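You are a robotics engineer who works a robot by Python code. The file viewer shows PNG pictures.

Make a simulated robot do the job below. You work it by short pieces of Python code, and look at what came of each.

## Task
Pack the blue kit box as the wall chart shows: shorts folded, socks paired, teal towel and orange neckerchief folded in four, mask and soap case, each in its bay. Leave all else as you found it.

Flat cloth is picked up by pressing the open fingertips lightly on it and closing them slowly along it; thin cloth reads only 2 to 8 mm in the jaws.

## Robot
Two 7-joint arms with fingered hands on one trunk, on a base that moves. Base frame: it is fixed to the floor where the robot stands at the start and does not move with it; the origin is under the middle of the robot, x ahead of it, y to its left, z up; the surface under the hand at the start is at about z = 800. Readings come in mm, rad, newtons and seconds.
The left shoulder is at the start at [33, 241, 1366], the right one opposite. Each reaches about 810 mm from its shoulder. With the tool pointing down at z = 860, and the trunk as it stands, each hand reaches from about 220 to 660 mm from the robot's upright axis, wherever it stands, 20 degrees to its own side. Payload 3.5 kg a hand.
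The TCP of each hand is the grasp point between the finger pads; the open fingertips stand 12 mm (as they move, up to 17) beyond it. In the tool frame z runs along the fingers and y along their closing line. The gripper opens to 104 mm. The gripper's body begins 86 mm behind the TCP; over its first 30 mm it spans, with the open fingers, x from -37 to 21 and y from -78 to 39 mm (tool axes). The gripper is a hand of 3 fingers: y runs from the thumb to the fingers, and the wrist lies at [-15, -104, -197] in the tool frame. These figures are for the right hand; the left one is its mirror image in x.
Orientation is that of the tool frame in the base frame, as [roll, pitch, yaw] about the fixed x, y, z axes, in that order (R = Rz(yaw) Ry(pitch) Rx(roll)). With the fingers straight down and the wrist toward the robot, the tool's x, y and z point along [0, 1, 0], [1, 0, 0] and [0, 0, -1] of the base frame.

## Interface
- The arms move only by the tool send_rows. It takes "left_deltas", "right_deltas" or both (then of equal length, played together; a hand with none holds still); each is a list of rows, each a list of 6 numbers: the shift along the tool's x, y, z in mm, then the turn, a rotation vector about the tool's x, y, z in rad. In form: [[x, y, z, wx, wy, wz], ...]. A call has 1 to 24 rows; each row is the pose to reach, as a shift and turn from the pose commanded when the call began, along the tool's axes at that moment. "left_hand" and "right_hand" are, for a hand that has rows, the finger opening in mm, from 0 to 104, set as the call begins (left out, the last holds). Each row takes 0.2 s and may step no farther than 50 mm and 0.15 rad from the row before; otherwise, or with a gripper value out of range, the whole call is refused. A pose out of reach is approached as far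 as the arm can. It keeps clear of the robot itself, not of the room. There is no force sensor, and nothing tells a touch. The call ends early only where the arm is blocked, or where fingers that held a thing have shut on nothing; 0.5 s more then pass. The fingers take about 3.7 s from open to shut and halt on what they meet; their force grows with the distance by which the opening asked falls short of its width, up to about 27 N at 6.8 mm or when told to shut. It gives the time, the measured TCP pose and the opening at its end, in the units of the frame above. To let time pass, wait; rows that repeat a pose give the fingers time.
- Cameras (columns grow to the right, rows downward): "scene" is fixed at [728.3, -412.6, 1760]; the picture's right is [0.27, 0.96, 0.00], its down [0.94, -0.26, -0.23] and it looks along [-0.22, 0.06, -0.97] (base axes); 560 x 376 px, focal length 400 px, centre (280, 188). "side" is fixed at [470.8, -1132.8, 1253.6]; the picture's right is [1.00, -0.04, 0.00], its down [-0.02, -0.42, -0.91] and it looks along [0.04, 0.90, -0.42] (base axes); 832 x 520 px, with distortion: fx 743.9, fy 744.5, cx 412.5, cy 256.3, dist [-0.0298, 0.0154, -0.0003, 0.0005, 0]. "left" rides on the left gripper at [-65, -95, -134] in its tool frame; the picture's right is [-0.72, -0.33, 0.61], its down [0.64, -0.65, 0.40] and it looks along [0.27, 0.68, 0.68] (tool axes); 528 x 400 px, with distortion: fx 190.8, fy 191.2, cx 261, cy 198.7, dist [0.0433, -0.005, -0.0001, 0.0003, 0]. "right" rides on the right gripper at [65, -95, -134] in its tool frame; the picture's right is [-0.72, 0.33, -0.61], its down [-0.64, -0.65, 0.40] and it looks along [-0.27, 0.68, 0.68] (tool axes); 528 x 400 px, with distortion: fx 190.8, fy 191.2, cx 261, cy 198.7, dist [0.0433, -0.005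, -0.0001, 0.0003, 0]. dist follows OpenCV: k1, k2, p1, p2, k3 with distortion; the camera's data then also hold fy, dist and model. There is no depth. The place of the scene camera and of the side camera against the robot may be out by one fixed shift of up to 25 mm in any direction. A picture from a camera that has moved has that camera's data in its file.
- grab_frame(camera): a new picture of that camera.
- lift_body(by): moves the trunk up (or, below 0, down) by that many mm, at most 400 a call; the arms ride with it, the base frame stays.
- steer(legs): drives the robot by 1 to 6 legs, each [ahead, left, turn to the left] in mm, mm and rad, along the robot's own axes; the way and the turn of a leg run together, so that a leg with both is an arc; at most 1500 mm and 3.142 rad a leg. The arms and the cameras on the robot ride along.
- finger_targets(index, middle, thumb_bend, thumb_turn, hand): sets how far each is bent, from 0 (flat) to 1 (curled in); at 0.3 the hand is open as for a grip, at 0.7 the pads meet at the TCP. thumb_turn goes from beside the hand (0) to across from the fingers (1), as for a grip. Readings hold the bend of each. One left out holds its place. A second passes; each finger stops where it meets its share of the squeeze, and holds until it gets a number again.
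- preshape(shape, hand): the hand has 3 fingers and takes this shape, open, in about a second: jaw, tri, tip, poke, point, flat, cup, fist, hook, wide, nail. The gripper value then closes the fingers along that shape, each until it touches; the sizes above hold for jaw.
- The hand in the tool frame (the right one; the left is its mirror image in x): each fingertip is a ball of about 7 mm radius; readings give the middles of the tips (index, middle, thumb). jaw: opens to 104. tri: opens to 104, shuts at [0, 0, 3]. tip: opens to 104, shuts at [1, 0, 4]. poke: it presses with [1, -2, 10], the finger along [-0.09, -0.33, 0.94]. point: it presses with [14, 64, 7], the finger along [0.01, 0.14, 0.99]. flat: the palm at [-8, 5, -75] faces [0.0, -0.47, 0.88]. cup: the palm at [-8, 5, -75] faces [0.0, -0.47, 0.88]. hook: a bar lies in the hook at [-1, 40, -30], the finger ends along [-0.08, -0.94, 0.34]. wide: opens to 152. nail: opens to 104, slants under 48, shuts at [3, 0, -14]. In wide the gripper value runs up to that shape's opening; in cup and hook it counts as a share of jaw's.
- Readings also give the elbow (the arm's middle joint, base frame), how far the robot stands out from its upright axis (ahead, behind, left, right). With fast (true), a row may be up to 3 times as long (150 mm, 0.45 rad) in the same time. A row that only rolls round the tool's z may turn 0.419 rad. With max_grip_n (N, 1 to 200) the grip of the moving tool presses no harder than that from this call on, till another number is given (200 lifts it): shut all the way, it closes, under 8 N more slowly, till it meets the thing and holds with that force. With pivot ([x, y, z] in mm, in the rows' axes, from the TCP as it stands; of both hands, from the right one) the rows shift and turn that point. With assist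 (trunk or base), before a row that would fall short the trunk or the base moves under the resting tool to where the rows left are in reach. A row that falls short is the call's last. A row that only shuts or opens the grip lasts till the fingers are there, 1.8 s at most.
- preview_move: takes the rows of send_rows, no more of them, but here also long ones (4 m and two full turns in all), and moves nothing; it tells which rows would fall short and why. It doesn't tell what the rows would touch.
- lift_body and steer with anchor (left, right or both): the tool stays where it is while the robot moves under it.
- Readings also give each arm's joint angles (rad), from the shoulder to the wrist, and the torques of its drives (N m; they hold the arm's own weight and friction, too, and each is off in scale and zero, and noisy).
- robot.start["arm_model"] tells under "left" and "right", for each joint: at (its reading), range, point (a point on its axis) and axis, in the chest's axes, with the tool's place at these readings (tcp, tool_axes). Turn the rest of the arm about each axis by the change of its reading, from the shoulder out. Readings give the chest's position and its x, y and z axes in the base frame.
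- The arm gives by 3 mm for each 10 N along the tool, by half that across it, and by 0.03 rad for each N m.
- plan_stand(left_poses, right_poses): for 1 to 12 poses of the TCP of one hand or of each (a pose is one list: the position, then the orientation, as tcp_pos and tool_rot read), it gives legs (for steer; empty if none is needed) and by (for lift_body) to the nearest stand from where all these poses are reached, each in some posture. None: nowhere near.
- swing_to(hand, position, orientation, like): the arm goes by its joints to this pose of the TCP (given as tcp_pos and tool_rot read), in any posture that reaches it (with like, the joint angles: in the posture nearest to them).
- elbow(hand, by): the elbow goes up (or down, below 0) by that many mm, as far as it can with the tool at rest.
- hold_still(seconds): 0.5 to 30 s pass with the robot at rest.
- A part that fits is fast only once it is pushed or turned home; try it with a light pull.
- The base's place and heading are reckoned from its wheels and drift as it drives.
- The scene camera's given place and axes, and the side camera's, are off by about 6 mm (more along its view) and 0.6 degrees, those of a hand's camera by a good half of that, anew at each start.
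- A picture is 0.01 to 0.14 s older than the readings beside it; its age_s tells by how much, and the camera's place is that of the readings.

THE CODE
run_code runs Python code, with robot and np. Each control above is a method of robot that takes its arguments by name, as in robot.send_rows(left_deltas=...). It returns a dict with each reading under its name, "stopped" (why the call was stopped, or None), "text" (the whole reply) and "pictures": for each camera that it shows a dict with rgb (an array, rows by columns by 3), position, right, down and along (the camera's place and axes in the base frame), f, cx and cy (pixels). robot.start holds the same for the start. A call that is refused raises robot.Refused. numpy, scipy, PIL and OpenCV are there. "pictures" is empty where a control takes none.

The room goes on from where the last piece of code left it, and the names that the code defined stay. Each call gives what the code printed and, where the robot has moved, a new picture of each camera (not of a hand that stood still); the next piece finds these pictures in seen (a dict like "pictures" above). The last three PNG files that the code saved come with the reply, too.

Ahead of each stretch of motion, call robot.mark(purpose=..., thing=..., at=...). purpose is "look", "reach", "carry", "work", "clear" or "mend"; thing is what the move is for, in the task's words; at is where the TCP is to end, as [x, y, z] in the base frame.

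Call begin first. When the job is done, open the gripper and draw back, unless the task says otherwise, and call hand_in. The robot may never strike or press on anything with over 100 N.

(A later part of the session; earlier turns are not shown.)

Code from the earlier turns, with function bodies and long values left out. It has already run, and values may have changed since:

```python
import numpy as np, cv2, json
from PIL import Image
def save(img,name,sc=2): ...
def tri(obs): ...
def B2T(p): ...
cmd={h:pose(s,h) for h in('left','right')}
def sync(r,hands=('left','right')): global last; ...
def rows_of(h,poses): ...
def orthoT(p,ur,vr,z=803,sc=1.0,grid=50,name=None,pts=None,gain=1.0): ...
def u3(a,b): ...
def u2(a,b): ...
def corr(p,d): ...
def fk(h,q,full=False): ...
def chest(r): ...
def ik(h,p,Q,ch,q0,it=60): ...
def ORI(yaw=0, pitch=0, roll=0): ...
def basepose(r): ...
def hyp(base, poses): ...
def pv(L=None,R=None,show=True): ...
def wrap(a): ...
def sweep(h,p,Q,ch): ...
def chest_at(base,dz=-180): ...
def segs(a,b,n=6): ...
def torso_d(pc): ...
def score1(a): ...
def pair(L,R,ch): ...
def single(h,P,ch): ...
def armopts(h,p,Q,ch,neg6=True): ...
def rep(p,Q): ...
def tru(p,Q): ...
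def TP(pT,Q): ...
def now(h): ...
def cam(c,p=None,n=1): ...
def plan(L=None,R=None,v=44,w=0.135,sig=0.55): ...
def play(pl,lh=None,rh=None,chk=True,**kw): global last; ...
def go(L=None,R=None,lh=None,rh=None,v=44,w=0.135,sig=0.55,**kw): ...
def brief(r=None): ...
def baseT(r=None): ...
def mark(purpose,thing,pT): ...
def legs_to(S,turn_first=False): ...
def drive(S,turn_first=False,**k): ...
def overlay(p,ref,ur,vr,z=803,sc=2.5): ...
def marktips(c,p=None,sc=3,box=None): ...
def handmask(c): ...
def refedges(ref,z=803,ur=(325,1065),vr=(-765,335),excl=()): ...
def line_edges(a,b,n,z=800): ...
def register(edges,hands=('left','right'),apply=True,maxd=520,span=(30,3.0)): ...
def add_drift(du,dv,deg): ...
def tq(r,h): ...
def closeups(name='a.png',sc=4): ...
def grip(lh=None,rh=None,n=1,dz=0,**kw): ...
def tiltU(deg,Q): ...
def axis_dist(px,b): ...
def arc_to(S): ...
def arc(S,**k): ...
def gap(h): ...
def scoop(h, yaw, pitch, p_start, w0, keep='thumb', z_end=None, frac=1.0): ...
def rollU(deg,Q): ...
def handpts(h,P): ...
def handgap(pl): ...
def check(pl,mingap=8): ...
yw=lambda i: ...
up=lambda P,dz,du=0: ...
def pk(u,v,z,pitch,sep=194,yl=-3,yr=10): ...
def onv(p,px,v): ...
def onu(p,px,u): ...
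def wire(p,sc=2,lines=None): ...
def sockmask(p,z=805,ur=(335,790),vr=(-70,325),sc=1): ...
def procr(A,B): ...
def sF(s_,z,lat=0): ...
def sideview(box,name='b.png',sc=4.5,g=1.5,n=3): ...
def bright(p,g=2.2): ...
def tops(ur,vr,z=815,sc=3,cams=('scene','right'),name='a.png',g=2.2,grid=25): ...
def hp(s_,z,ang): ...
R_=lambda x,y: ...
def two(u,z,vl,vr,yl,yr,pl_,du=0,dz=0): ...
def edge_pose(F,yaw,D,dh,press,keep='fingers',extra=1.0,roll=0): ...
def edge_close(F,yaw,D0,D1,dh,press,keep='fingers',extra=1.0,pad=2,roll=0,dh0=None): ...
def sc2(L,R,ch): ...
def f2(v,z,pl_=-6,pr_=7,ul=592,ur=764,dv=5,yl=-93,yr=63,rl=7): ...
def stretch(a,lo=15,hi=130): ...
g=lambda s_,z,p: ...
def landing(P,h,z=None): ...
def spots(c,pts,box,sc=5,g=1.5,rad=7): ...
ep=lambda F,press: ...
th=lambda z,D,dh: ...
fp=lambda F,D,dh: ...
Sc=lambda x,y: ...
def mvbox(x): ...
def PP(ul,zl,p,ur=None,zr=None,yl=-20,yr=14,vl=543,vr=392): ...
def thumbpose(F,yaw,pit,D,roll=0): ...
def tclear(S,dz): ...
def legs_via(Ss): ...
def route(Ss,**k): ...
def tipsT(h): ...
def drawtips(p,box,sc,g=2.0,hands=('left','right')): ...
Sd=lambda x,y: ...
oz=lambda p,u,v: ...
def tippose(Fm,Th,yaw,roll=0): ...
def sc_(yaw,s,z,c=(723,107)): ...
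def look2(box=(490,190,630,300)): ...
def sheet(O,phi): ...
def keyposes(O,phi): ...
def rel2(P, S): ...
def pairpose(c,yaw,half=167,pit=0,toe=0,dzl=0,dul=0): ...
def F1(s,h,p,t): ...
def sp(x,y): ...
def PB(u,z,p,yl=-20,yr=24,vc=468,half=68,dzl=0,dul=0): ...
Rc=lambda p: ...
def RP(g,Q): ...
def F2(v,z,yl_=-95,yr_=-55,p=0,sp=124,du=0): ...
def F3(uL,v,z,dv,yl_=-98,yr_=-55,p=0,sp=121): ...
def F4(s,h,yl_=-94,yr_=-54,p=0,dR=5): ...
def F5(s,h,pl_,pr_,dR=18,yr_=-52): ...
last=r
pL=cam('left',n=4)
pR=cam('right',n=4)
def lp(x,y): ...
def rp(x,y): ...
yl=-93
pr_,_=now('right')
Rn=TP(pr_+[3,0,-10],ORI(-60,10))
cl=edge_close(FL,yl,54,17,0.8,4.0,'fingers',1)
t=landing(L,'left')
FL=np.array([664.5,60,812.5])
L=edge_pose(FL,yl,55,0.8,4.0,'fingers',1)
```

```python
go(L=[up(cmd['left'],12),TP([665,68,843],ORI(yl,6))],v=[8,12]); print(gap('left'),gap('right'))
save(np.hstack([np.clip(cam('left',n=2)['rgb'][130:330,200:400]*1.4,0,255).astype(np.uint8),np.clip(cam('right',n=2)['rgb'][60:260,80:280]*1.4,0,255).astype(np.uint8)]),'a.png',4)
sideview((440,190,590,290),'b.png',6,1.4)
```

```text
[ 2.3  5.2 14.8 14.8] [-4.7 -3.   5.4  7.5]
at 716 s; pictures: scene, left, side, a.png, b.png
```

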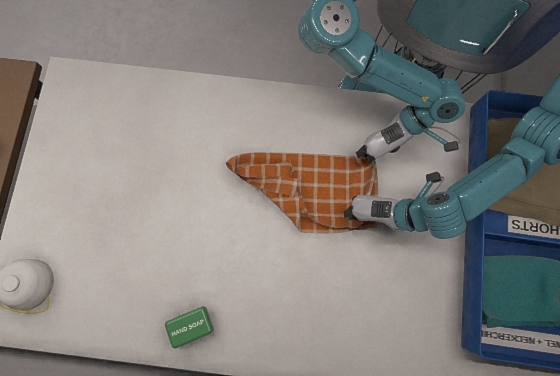

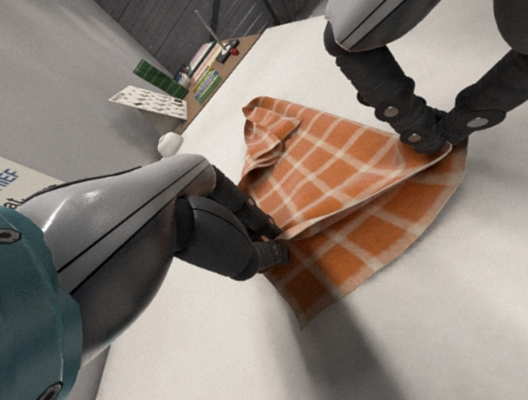

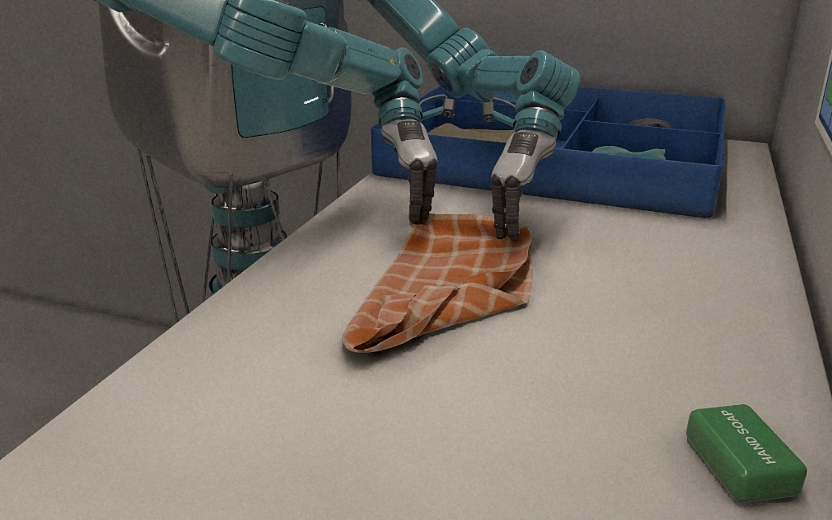

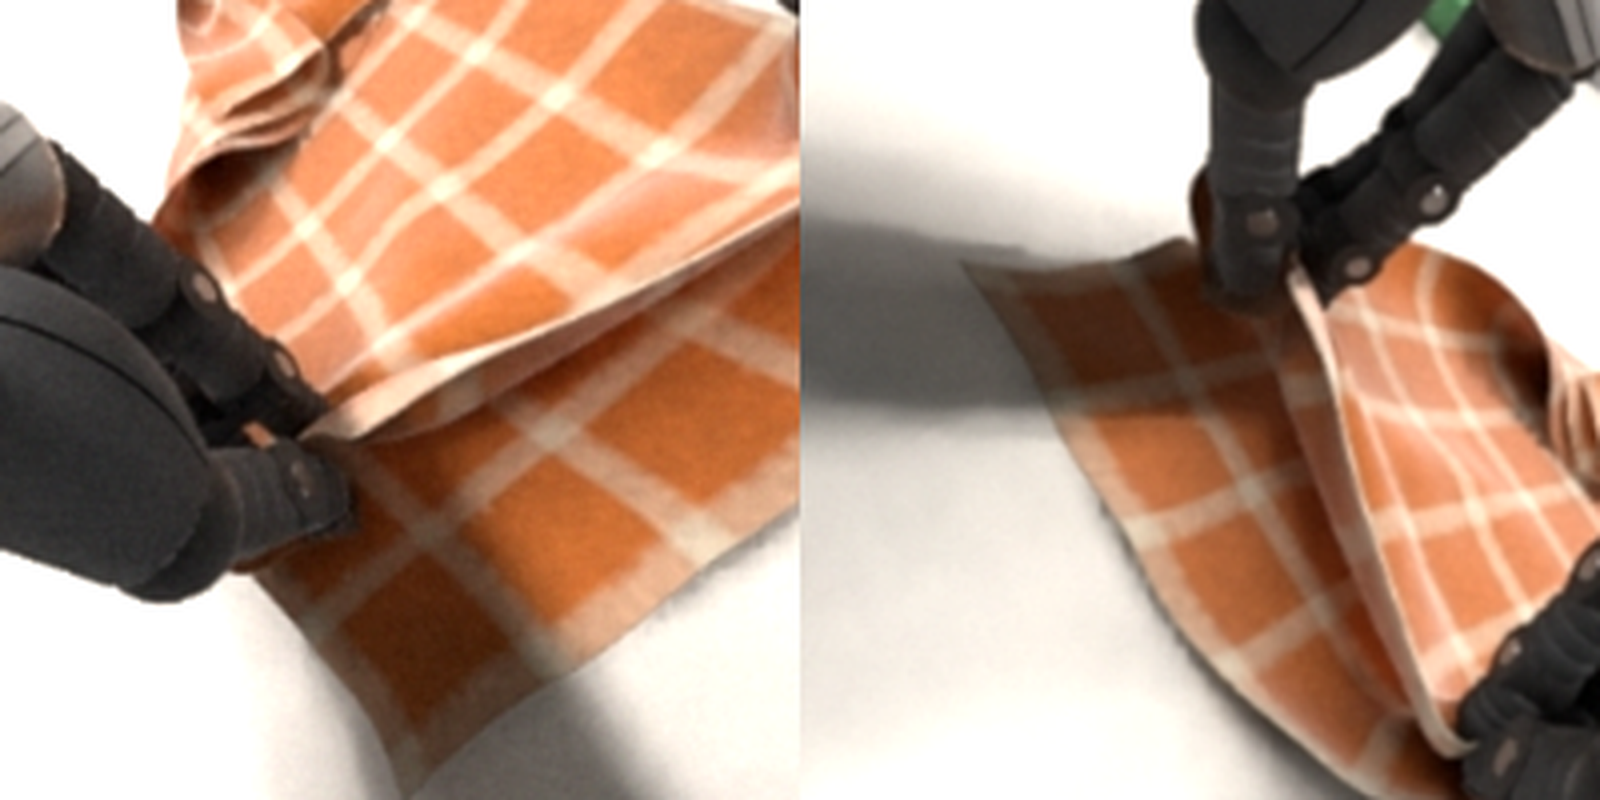

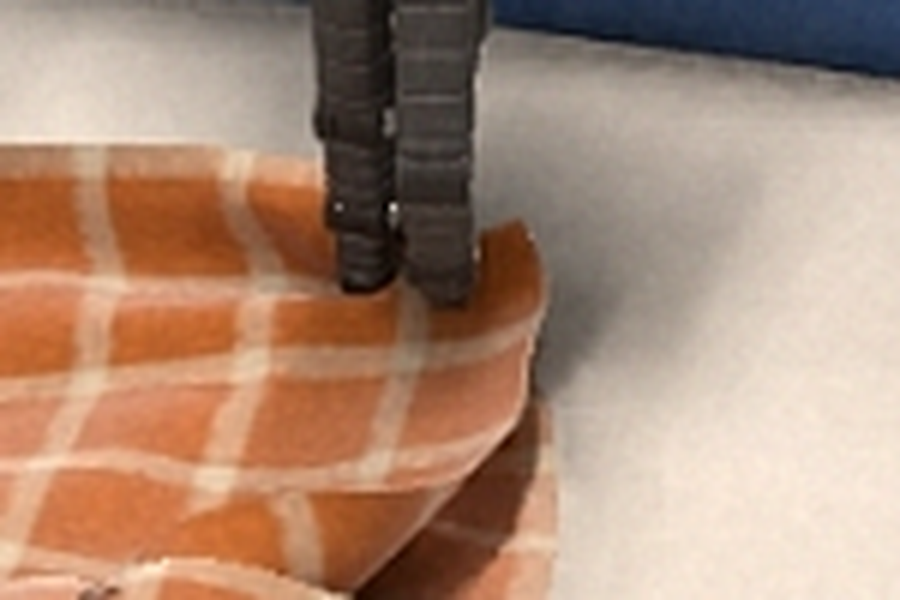

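```python
yl=-91
go(L=[TP([668,74,826],ORI(yl,2)),TP([670,84,828],ORI(yl,2)),TP([671,86,842],ORI(yl,2))],lh=66,v=[7,2.2,3]); brief(); print(gap('left'))
tops((600,730),(20,170),804,5,('left','right'),'a.png',1.3,10)
save(np.hstack([np.clip(cam('left',n=2)['rgb'][130:350,200:420]*1.4,0,255).astype(np.uint8),np.clip(cam('right',n=2)['rgb'][50:270,70:290]*1.4,0,255).astype(np.uint8)]),'b.png',3.6)
```

```text
t 718.9 stopped None
  left T [670.5  86.1 841.5] w 65.6 err [-0.5  0.1 -0.5] 0.005 tipz [832.  832.1 830. ] q [ 1.02  0.12 -0.69  1.08  1.03 -1.23 -0.72] elbow [ 504.  407. 1007.]
  right T [535.7  83.4 842.5] w 0.0 err [-0.1 -0.1 -0.2] 0.003 tipz [832.6 834.1 832.4] q [ 1.52  0.03 -1.92  1.7   0.78 -1.88  2.43] elbow [ 377.  -58. 1113.]
  base [117.4 285.6 -21.2] chest z 1186.1
[66.6 66.8 80.3 80.2]
at 719 s; pictures: scene, left, side, a.png, b.png
```

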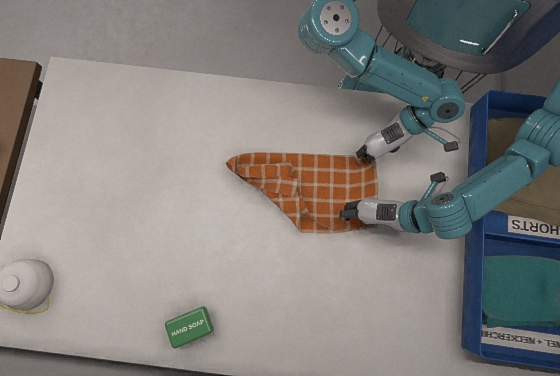

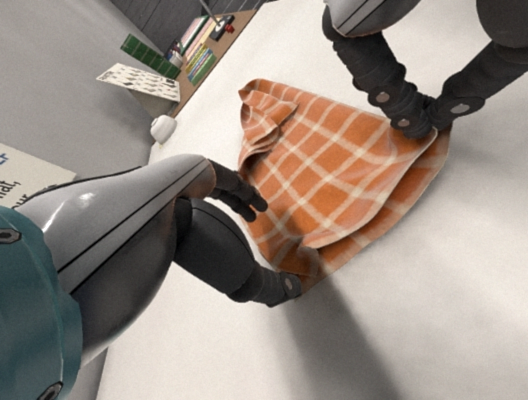

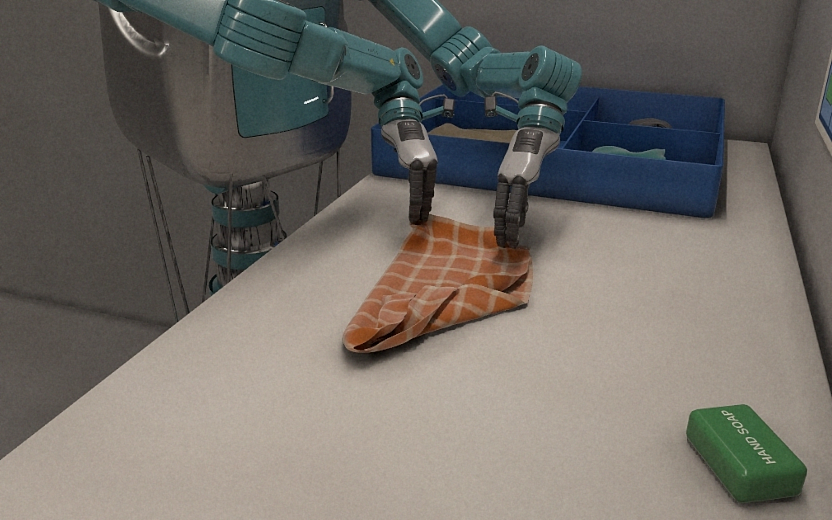

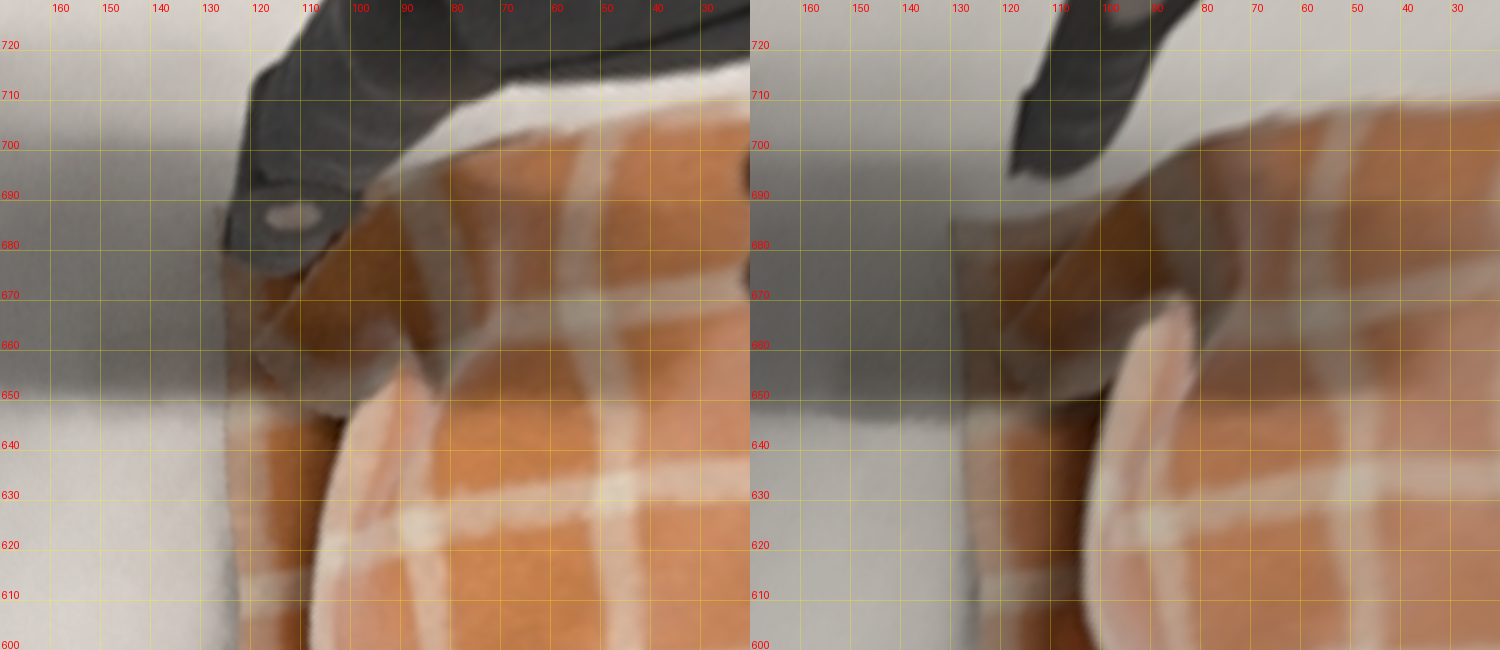

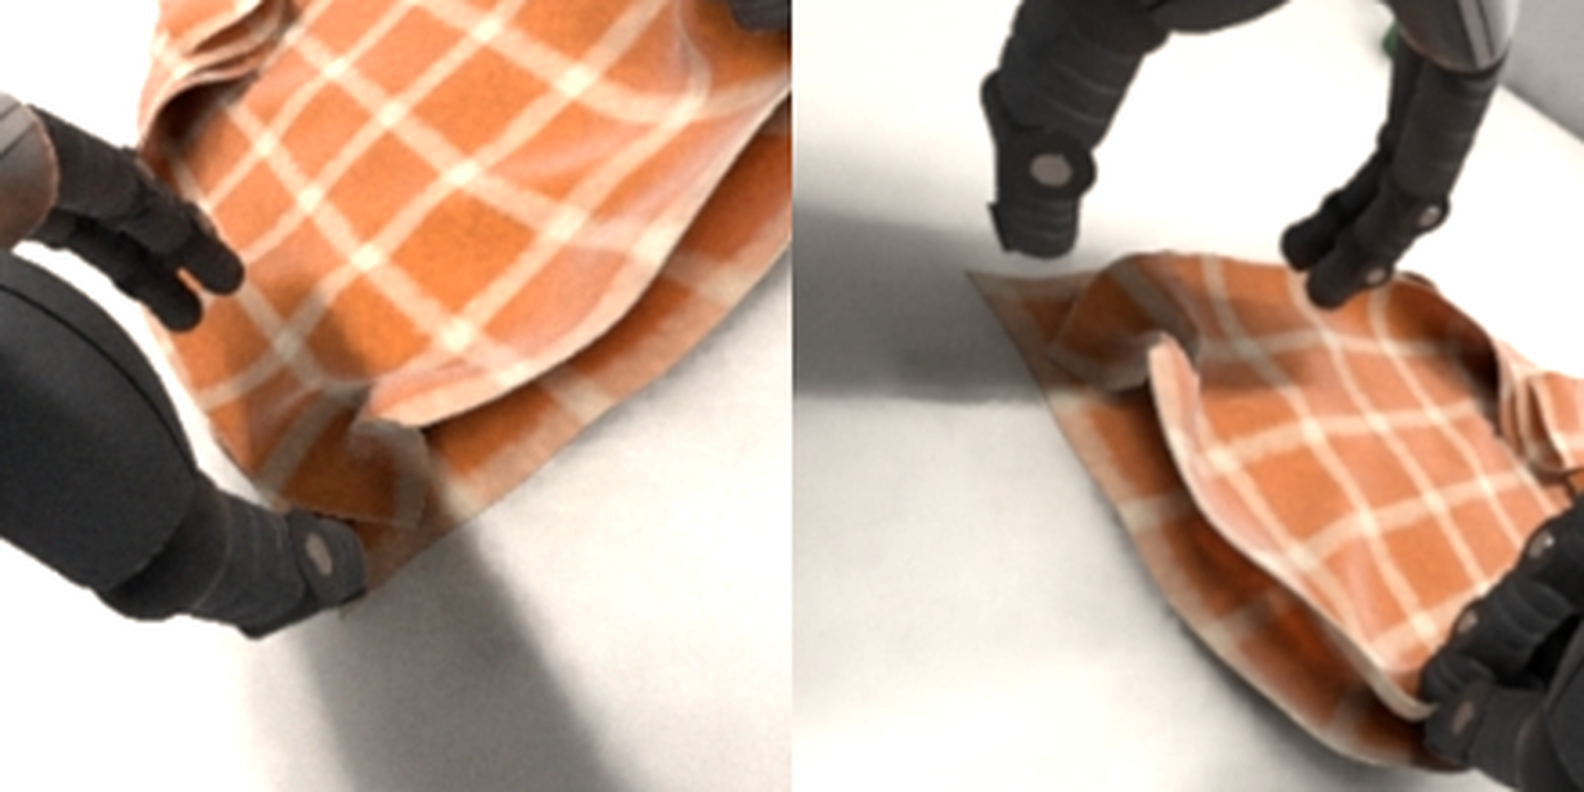

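```python
yl=-88; FL=np.array([671,42,812.5]); L=edge_pose(FL,yl,80,1.2,5.0,'fingers',1)
cl=edge_close(FL,yl,80,17,1.0,5.0,'fingers',1,dh0=1.2)
print(landing(L,'left').round(1),handgap({'left':[L]+cl,'right':[cmd['right']]*(len(cl)+1)}).round())
go(L=[L],v=10); brief()
play({'left':cl},0,None); brief(); print(gap('left'),gap('right'))
save(np.hstack([np.clip(cam('left',n=2)['rgb'][130:350,200:420]*1.4,0,255).astype(np.uint8),np.clip(cam('right',n=2)['rgb'][50:270,70:290]*1.4,0,255).astype(np.uint8)]),'a.png',3.6)
sideview((440,190,590,290),'b.png',6,1.4)
```

```text
[[665.3  42.3 807.3]
 [681.8  43.  807.4]
 [669.1 122.8 805.8]] [39. 41. 42. 44. 43. 43. 42. 42. 42. 42. 42. 42. 42. 42. 42.]
t 720.2 stopped None
  left T [669.8  81.8 812.5] w 65.9 err [ 0.2 -0.2  2.5] 0.006 tipz [802.6 802.7 801.6] q [ 0.99  0.09 -0.7   1.03  0.98 -1.15 -0.7 ] elbow [496. 403. 999.]
  right T [535.4  83.6 842.8] w 0.0 err [-0.4  0.1  0.1] 0.003 tipz [832.9 834.4 832.7] q [ 1.51  0.03 -1.92  1.7   0.78 -1.88  2.43] elbow [ 377.  -58. 1113.]
  base [117.4 285.6 -21.2] chest z 1186.2
t 723.5 stopped None
  left T [670.8  49.6 814.8] w 0.0 err [ 0.1 -1.2  4.2] 0.008 tipz [804.  803.4 802.6] q [ 1.02  0.01 -0.69  0.91  1.   -1.07 -0.76] elbow [ 493.  378. 1008.]
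  right T [535.3  83.5 842.8] w 0.0 err [-0.4 -0.   0.1] 0.003 tipz [832.9 834.4 832.7] q [ 1.52  0.03 -1.92  1.7   0.78 -1.88  2.43] elbow [ 377.  -58. 1113.]
  base [117.4 285.6 -21.2] chest z 1186.2
[ 0.7  4.7 13.5 14.2] [-4.7 -3.   5.4  7.5]
at 725 s; pictures: scene, left, side, a.png, b.png
```

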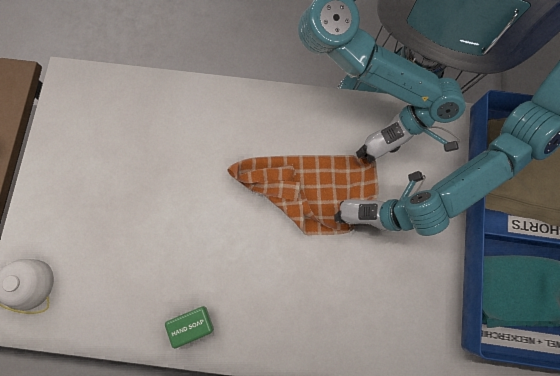

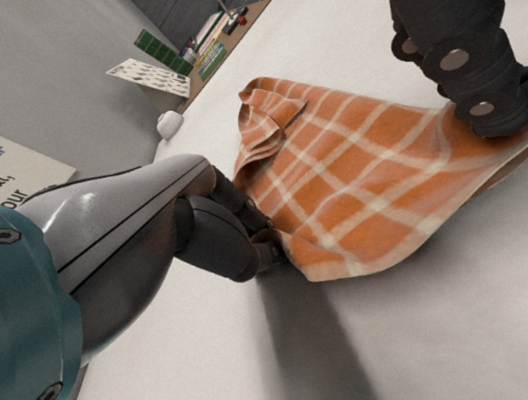

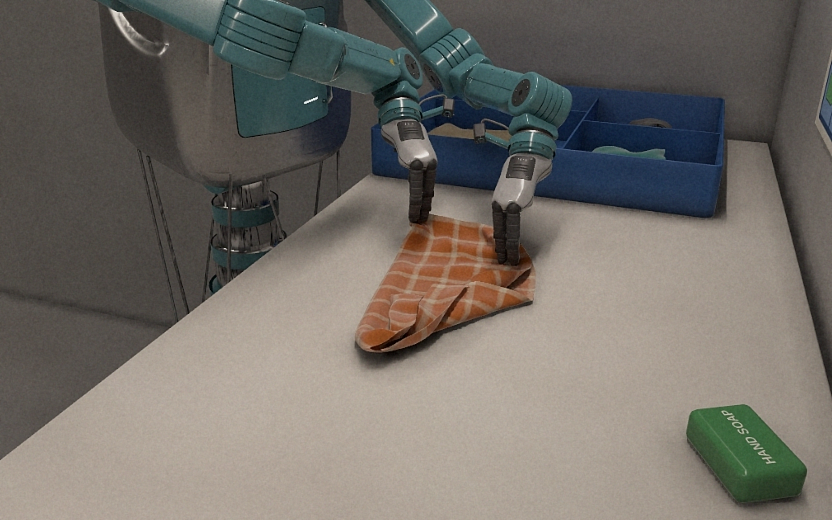

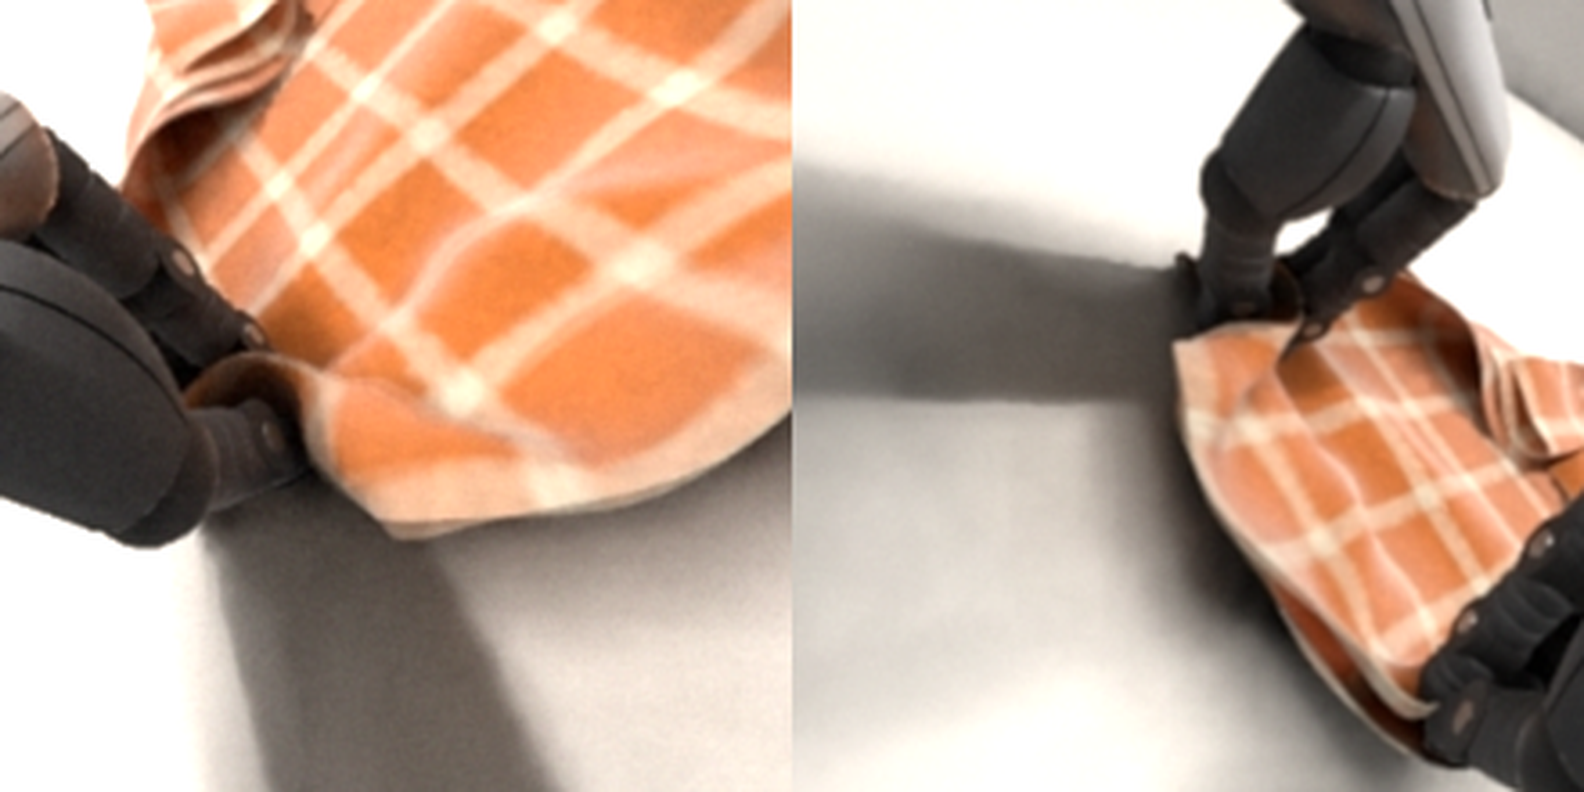

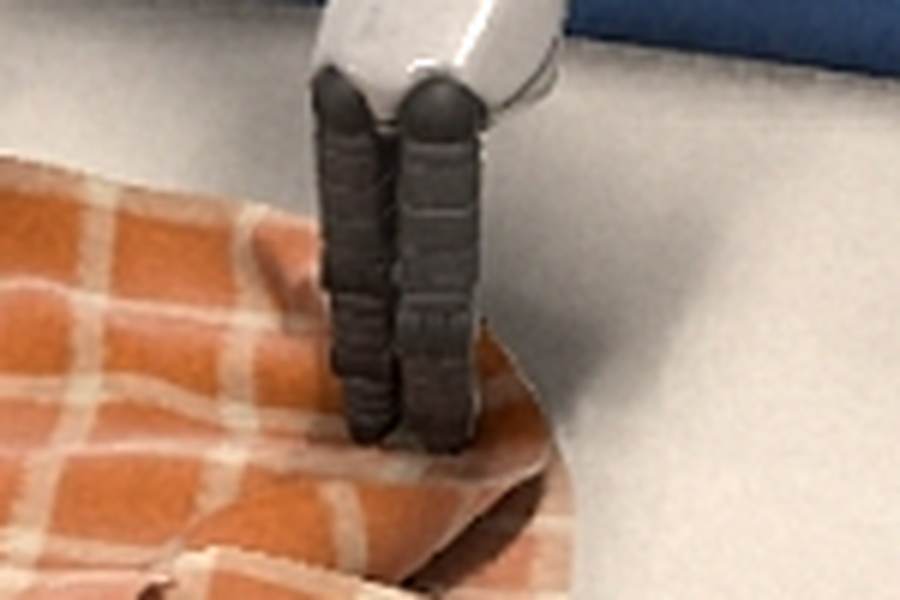

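```python
mark('work','orange neckerchief',[604,60,900])
go(L=[up(cmd['left'],14),TP([671,45,872],ORI(-92,8))],R=[up(cmd['right'],14),TP([535,88,915],ORI(-62,10))],v=[10,18]); print(gap('left'),gap('right'))
save(np.hstack([np.clip(cam('left',n=2)['rgb'][60:350,200:490]*1.4,0,255).astype(np.uint8),np.clip(cam('right',n=2)['rgb'][50:340,50:340]*1.4,0,255).astype(np.uint8)]),'a.png',2.8)
sideview((340,130,600,370),'b.png',4,1.4)
```

```text
[ 1.9  5.1 14.9 14.9] [-4.9 -2.4  3.9  7.6]
at 727 s; pictures: scene, right, left, side, a.png, b.png
```

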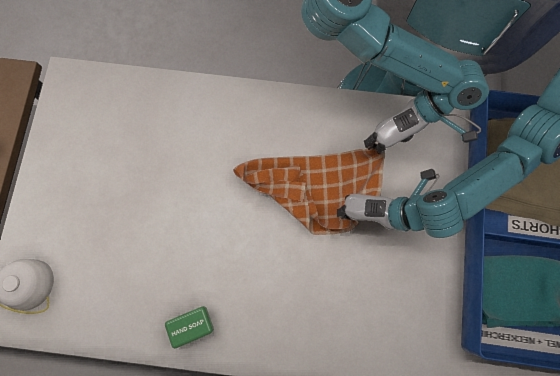

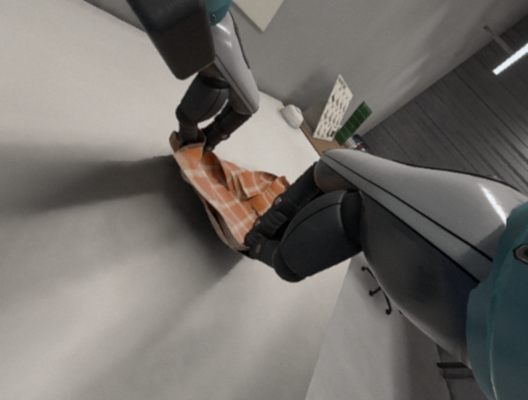

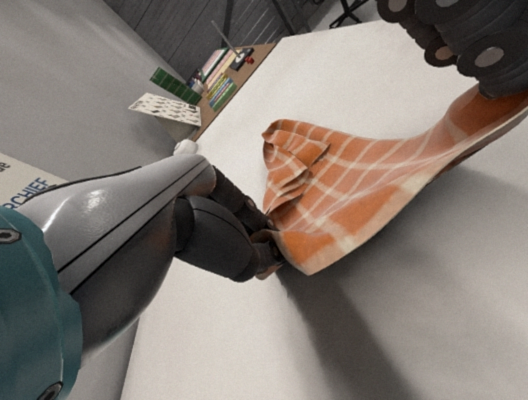

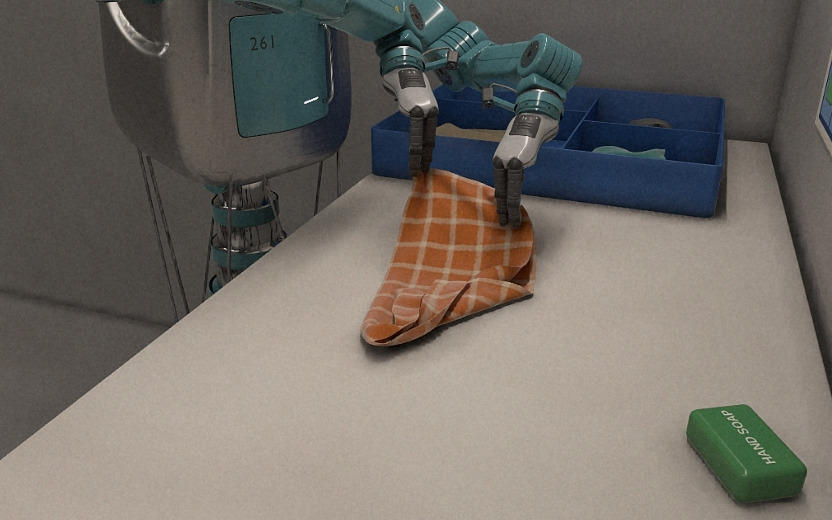

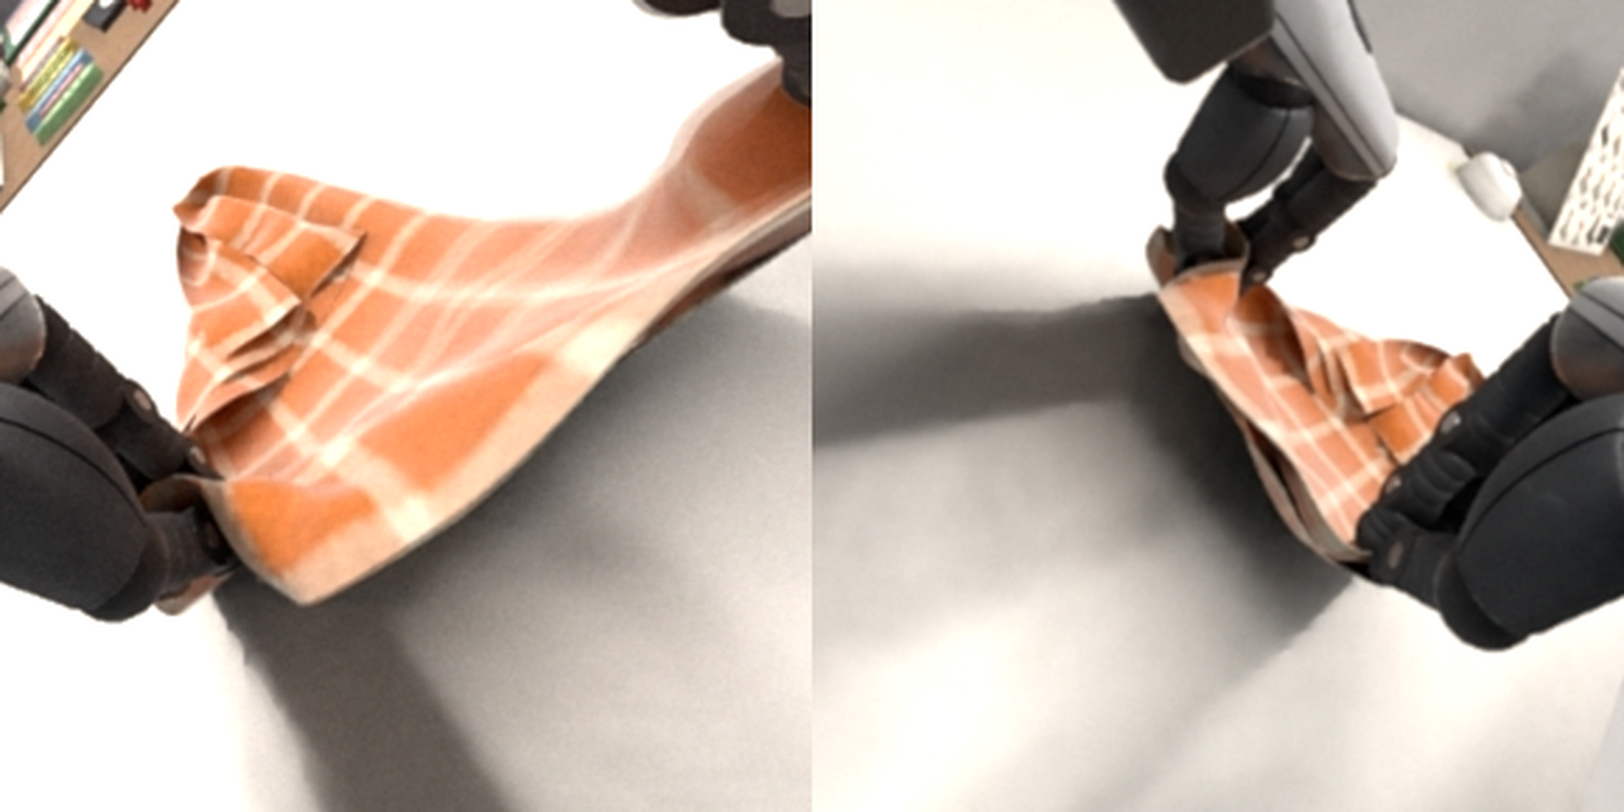

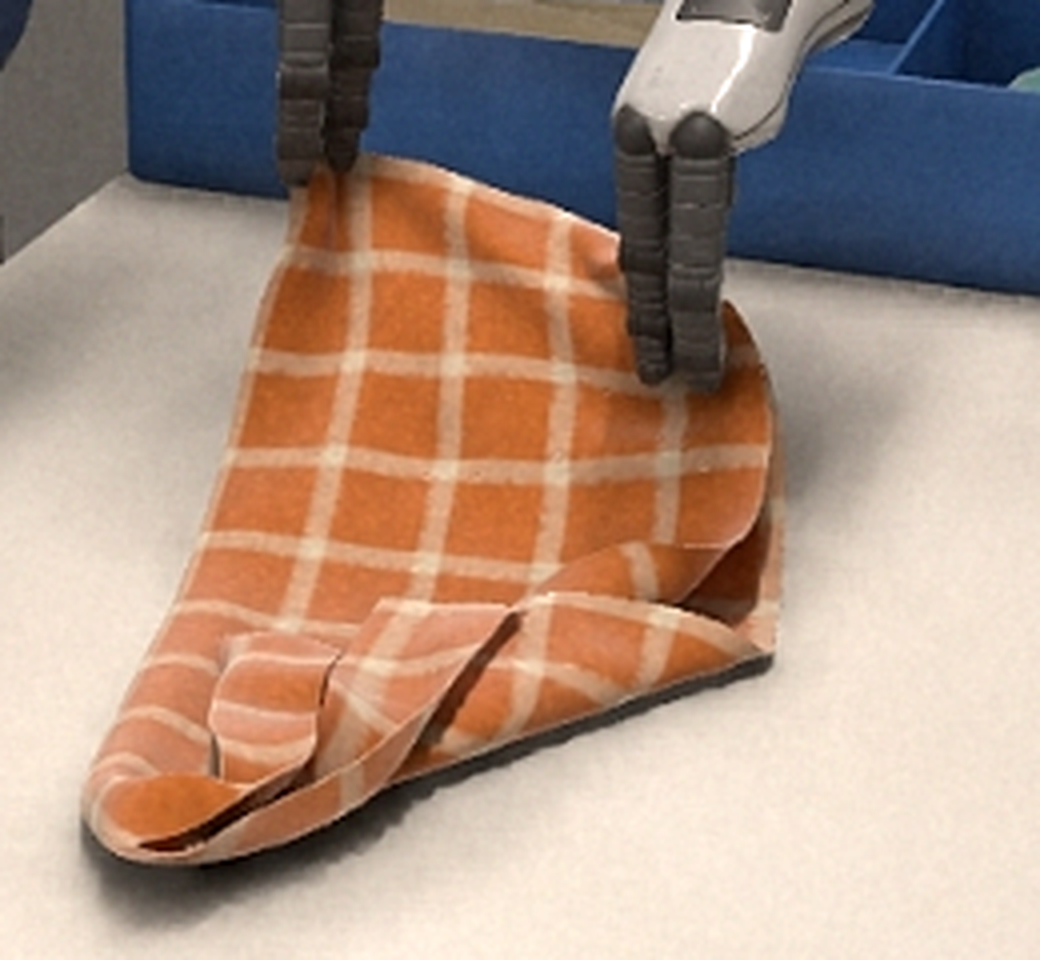

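```python
def PS(u,z,p,dz,du,vc=172,yl_=-12,yr_=22,sp=134): return TP([u+du,vc+sp/2,z-dz],ORI(yl_,p)),TP([u,vc-sp/2,z],ORI(yr_,p))
for S in((138,325,4),(138,300,0),(125,280,0),(125,250,0)):
  for dz in(-182,-140):
    ch=chest_at(S,dz); o=S[0]-138
    print(S,dz,tclear(S,dz),[sc2(*PS(u+o,z,p,a,b__),ch)[:4] for u,z,p,a,b__ in((900,1200,50,64,0),(700,1020,32,64,0),(505,828,10,0,64))],sc2(TP([695+o,242,812],ORI(-16,0)),TP([695+o,102,812],ORI(16,0)),ch)[:4])
```

```text
(138, 325, 4) -182 (71, 41) [(39, 39, 158, 73), (60, 82, 60, 67), (False, True)] (17, 62, 119, 17)
(138, 325, 4) -140 (102, 57) [(28, 28, 157, 73), (67, 79, 74, 67), (35, 64, 35, 51)] (17, 50, 119, 17)
(138, 300, 0) -182 (71, 48) [(73, 81, 145, 73), (67, 100, 69, 67), (11, 50, 11, 51)] (17, 87, 119, 17)
(138, 300, 0) -140 (102, 63) [(73, 77, 144, 73), (67, 98, 84, 67), (40, 60, 40, 51)] (17, 80, 119, 17)
(125, 280, 0) -182 (82, 67) [(73, 88, 142, 73), (67, 107, 68, 67), (11, 50, 11, 51)] (17, 94, 119, 17)
(125, 280, 0) -140 (111, 81) [(73, 85, 142, 73), (67, 105, 83, 67), (40, 60, 40, 51)] (17, 87, 119, 17)
(125, 250, 0) -182 (82, 80) [(73, 98, 138, 73), (67, 116, 68, 67), (12, 52, 12, 51)] (17, 104, 119, 17)
(125, 250, 0) -140 (111, 93) [(73, 96, 137, 73), (67, 114, 82, 67), (41, 62, 41, 51)] (17, 98, 119, 17)
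at 727 s; pictures: none, as the robot has not moved
```

```python
def PR(cL,ang,zl,dz,yl_,yr_,p,sp=134):
    a=np.radians(ang); return TP([cL[0],cL[1],zl],ORI(yl_,p)),TP([cL[0]+sp*np.cos(a),cL[1]+sp*np.sin(a),zl+dz],ORI(yr_,p))
Ps=[PR((668,25),172,965,58,-90,-57,15),PR((664,20),190,1060,62,-76,-42,26),PR((662,25),220,1115,64,-55,-20,34),PR((662,32),249,1130,64,-33,1,38)]
pl=plan([p[0] for p in Ps],[p[1] for p in Ps],v=30,w=0.1); print(len(pl['left']),check(pl),handgap(pl).round())
play(pl); print(gap('left'),gap('right'))
r=robot.lift_body(by=42); sync(r)
arc((125,285,0)); add_drift(0,0,0.55); brief(); print(gap('left'),gap('right'))
sideview((400,0,640,300),'b.png',3.5,1.5)
```

```text
17 True [54. 58. 62. 65. 66. 69. 71. 74. 75. 75. 77. 79. 79. 78. 78. 79. 80.]
[ 1.2  4.  14.2 13.8] [  0.5  -3.6 -11.1   5.8]
t 734.9 stopped None
  left T [ 722.7  245.5 1171.9] w 0.0 err [0. 0. 0.] 0.0 tipz [1162.1 1161.4 1153.5] q [ 0.97 -0.17 -0.61  1.78 -0.2  -1.4   0.47] elbow [ 422.  455. 1053.]
  right T [ 723.2  111.7 1236.6] w 0.0 err [0. 0. 0.] 0.0 tipz [1223.7 1225.5 1227.6] q [ 1.58  0.93 -1.1   1.96  0.84 -0.9   0.79] elbow [ 385. -186. 1220.]
  base [122.4 281.8  -0. ] chest z 1228.8
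[ 1.9  3.  14.6 13. ] [  0.5  -4.1 -11.1   4.4]
at 737 s; pictures: scene, right, left, side, b.png
```

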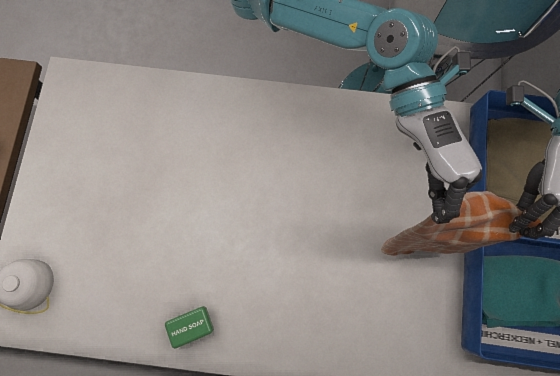

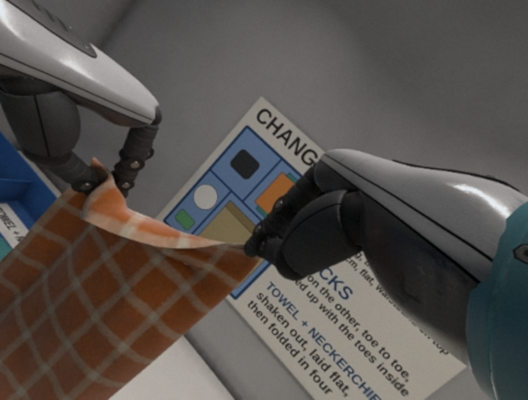

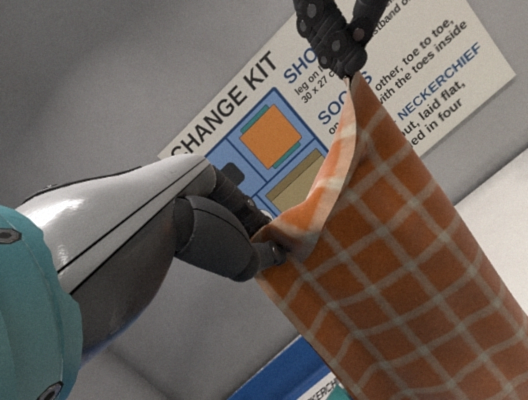

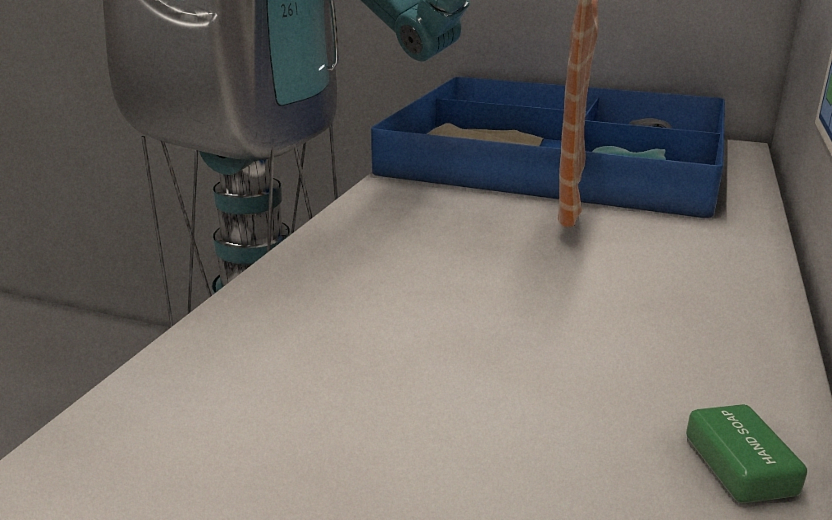

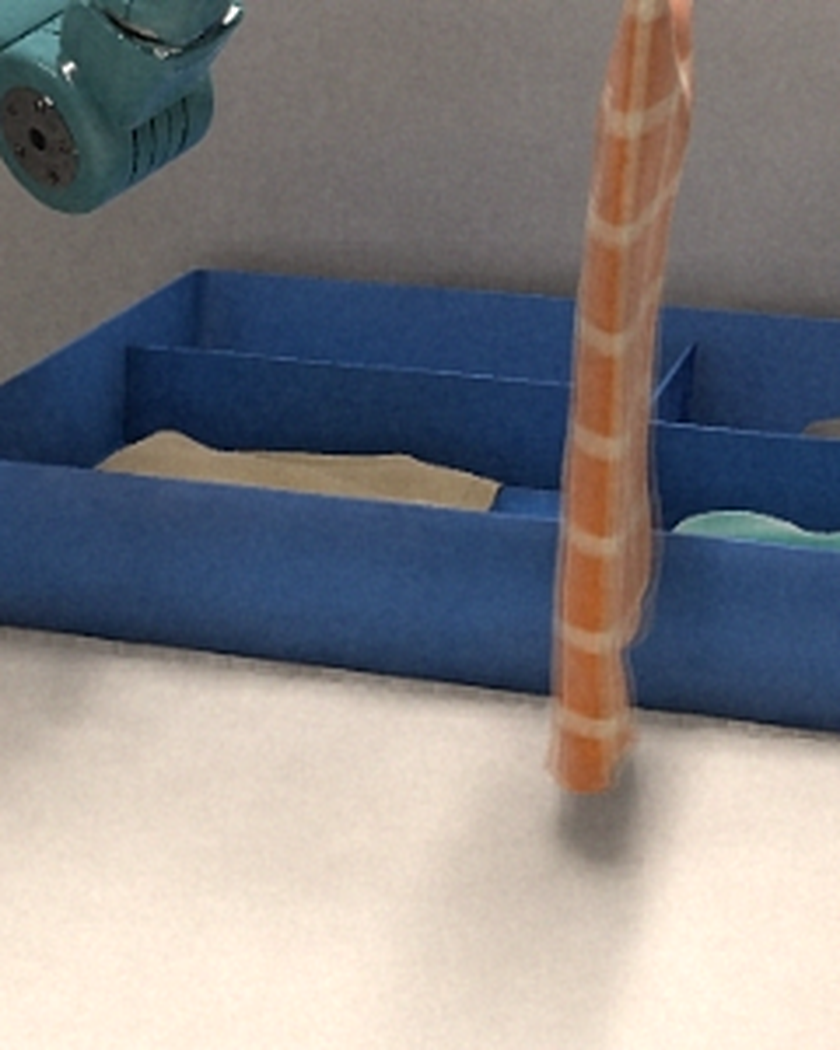

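```python
pD=cam('side',n=1); print(onv(pD,np.array([[400+582/3.5,792/3.5]]),100).round(1))
print(last['right_fingertips'])
pS=cam('scene',n=1); save(bright(pS,1.6)['rgb'][170:280,360:560],'a.png',6)
save(np.hstack([bright(cam('left'),1.8)['rgb'],bright(cam('right'),1.8)['rgb']]),'b.png',1.6)
```

```text
[742.2 100.  851.2]
[[3.0, -15.7, -4.8], [-12.0, -0.2, 5.0], [-5.5, -4.6, -1.1]]
at 737 s; pictures: a.png, b.png
```

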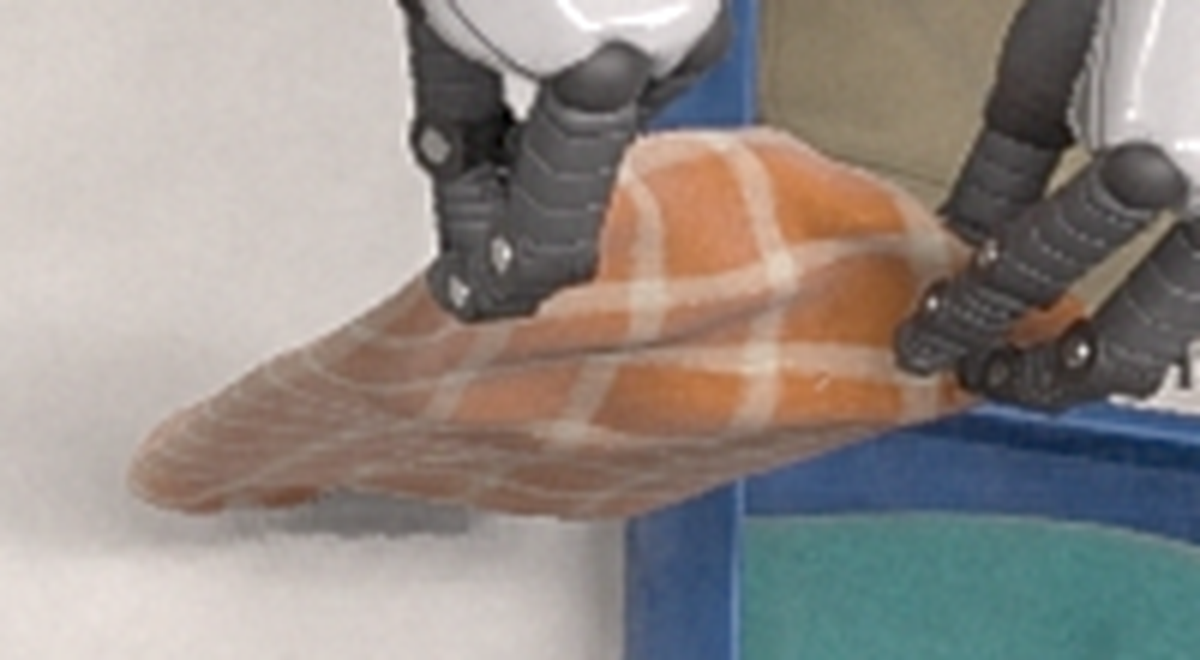

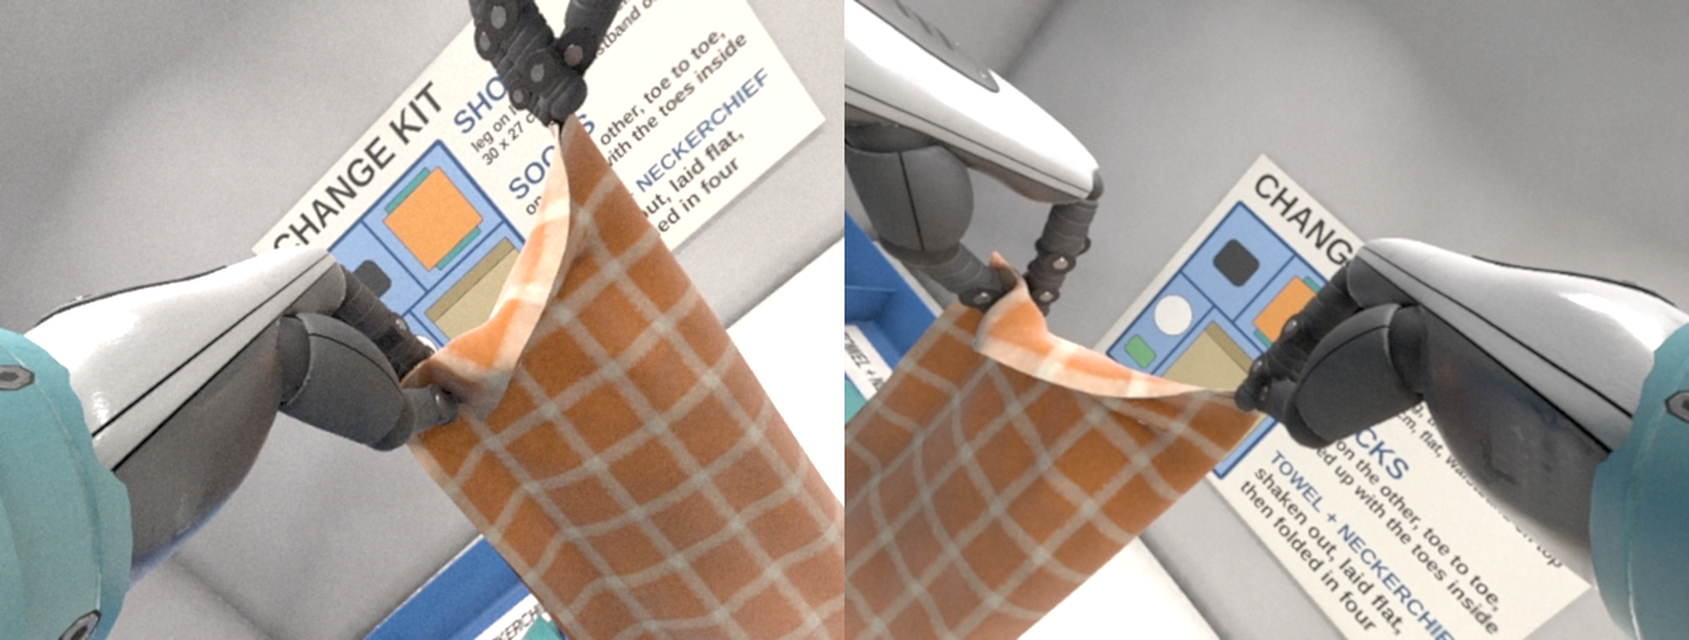

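```python
mark('work','orange neckerchief',[520,172,824])
def PW(ul,zl,ur,zr,p,vc=172,sp=133): return TP([ul,vc+sp/2,zl],ORI(-12,p)),TP([ur,vc-sp/2,zr],ORI(22,p))
Ps=[PW(880,1156,880,1218,48),PW(875,1130,875,1192,48),PW(838,1100,838,1162,46),PW(680,948,680,1010,32)]
pl=plan([p[0] for p in Ps],[p[1] for p in Ps],v=[26,12,15,24]); print(len(pl['left']),check(pl))
play(pl); brief(); print(gap('left'),gap('right'))
sideview((440,80,720,300),'b.png',4,1.4)
pS=cam('scene',n=3)
Image.fromarray(np.array(orthoT(pS,(600,920),(30,330),805,2.8,20,gain=1.3))).save('a.png')
```

```text
22 True
t 742.0 stopped None
  left T [680.1 238.8 947.8] w 0.0 err [ 0.1  0.3 -0.2] 0.006 tipz [937.9 937.3 930.5] q [ 0.82  0.16 -1.14  1.73 -0.3  -1.2   1.08] elbow [ 387.  544. 1004.]
  right T [ 680.6  105.7 1010. ] w 0.0 err [ 0.6  0.2 -0. ] 0.003 tipz [ 998.9  998.6 1001.5] q [ 0.92  0.98 -1.02  2.09  0.29 -0.74  0.96] elbow [ 330. -197. 1107.]
  base [122.4 281.8  -0. ] chest z 1228.7
[ 1.9  3.  14.6 13. ] [  1.   -4.1 -11.1   4.4]
at 742 s; pictures: scene, right, left, side, b.png, a.png
```

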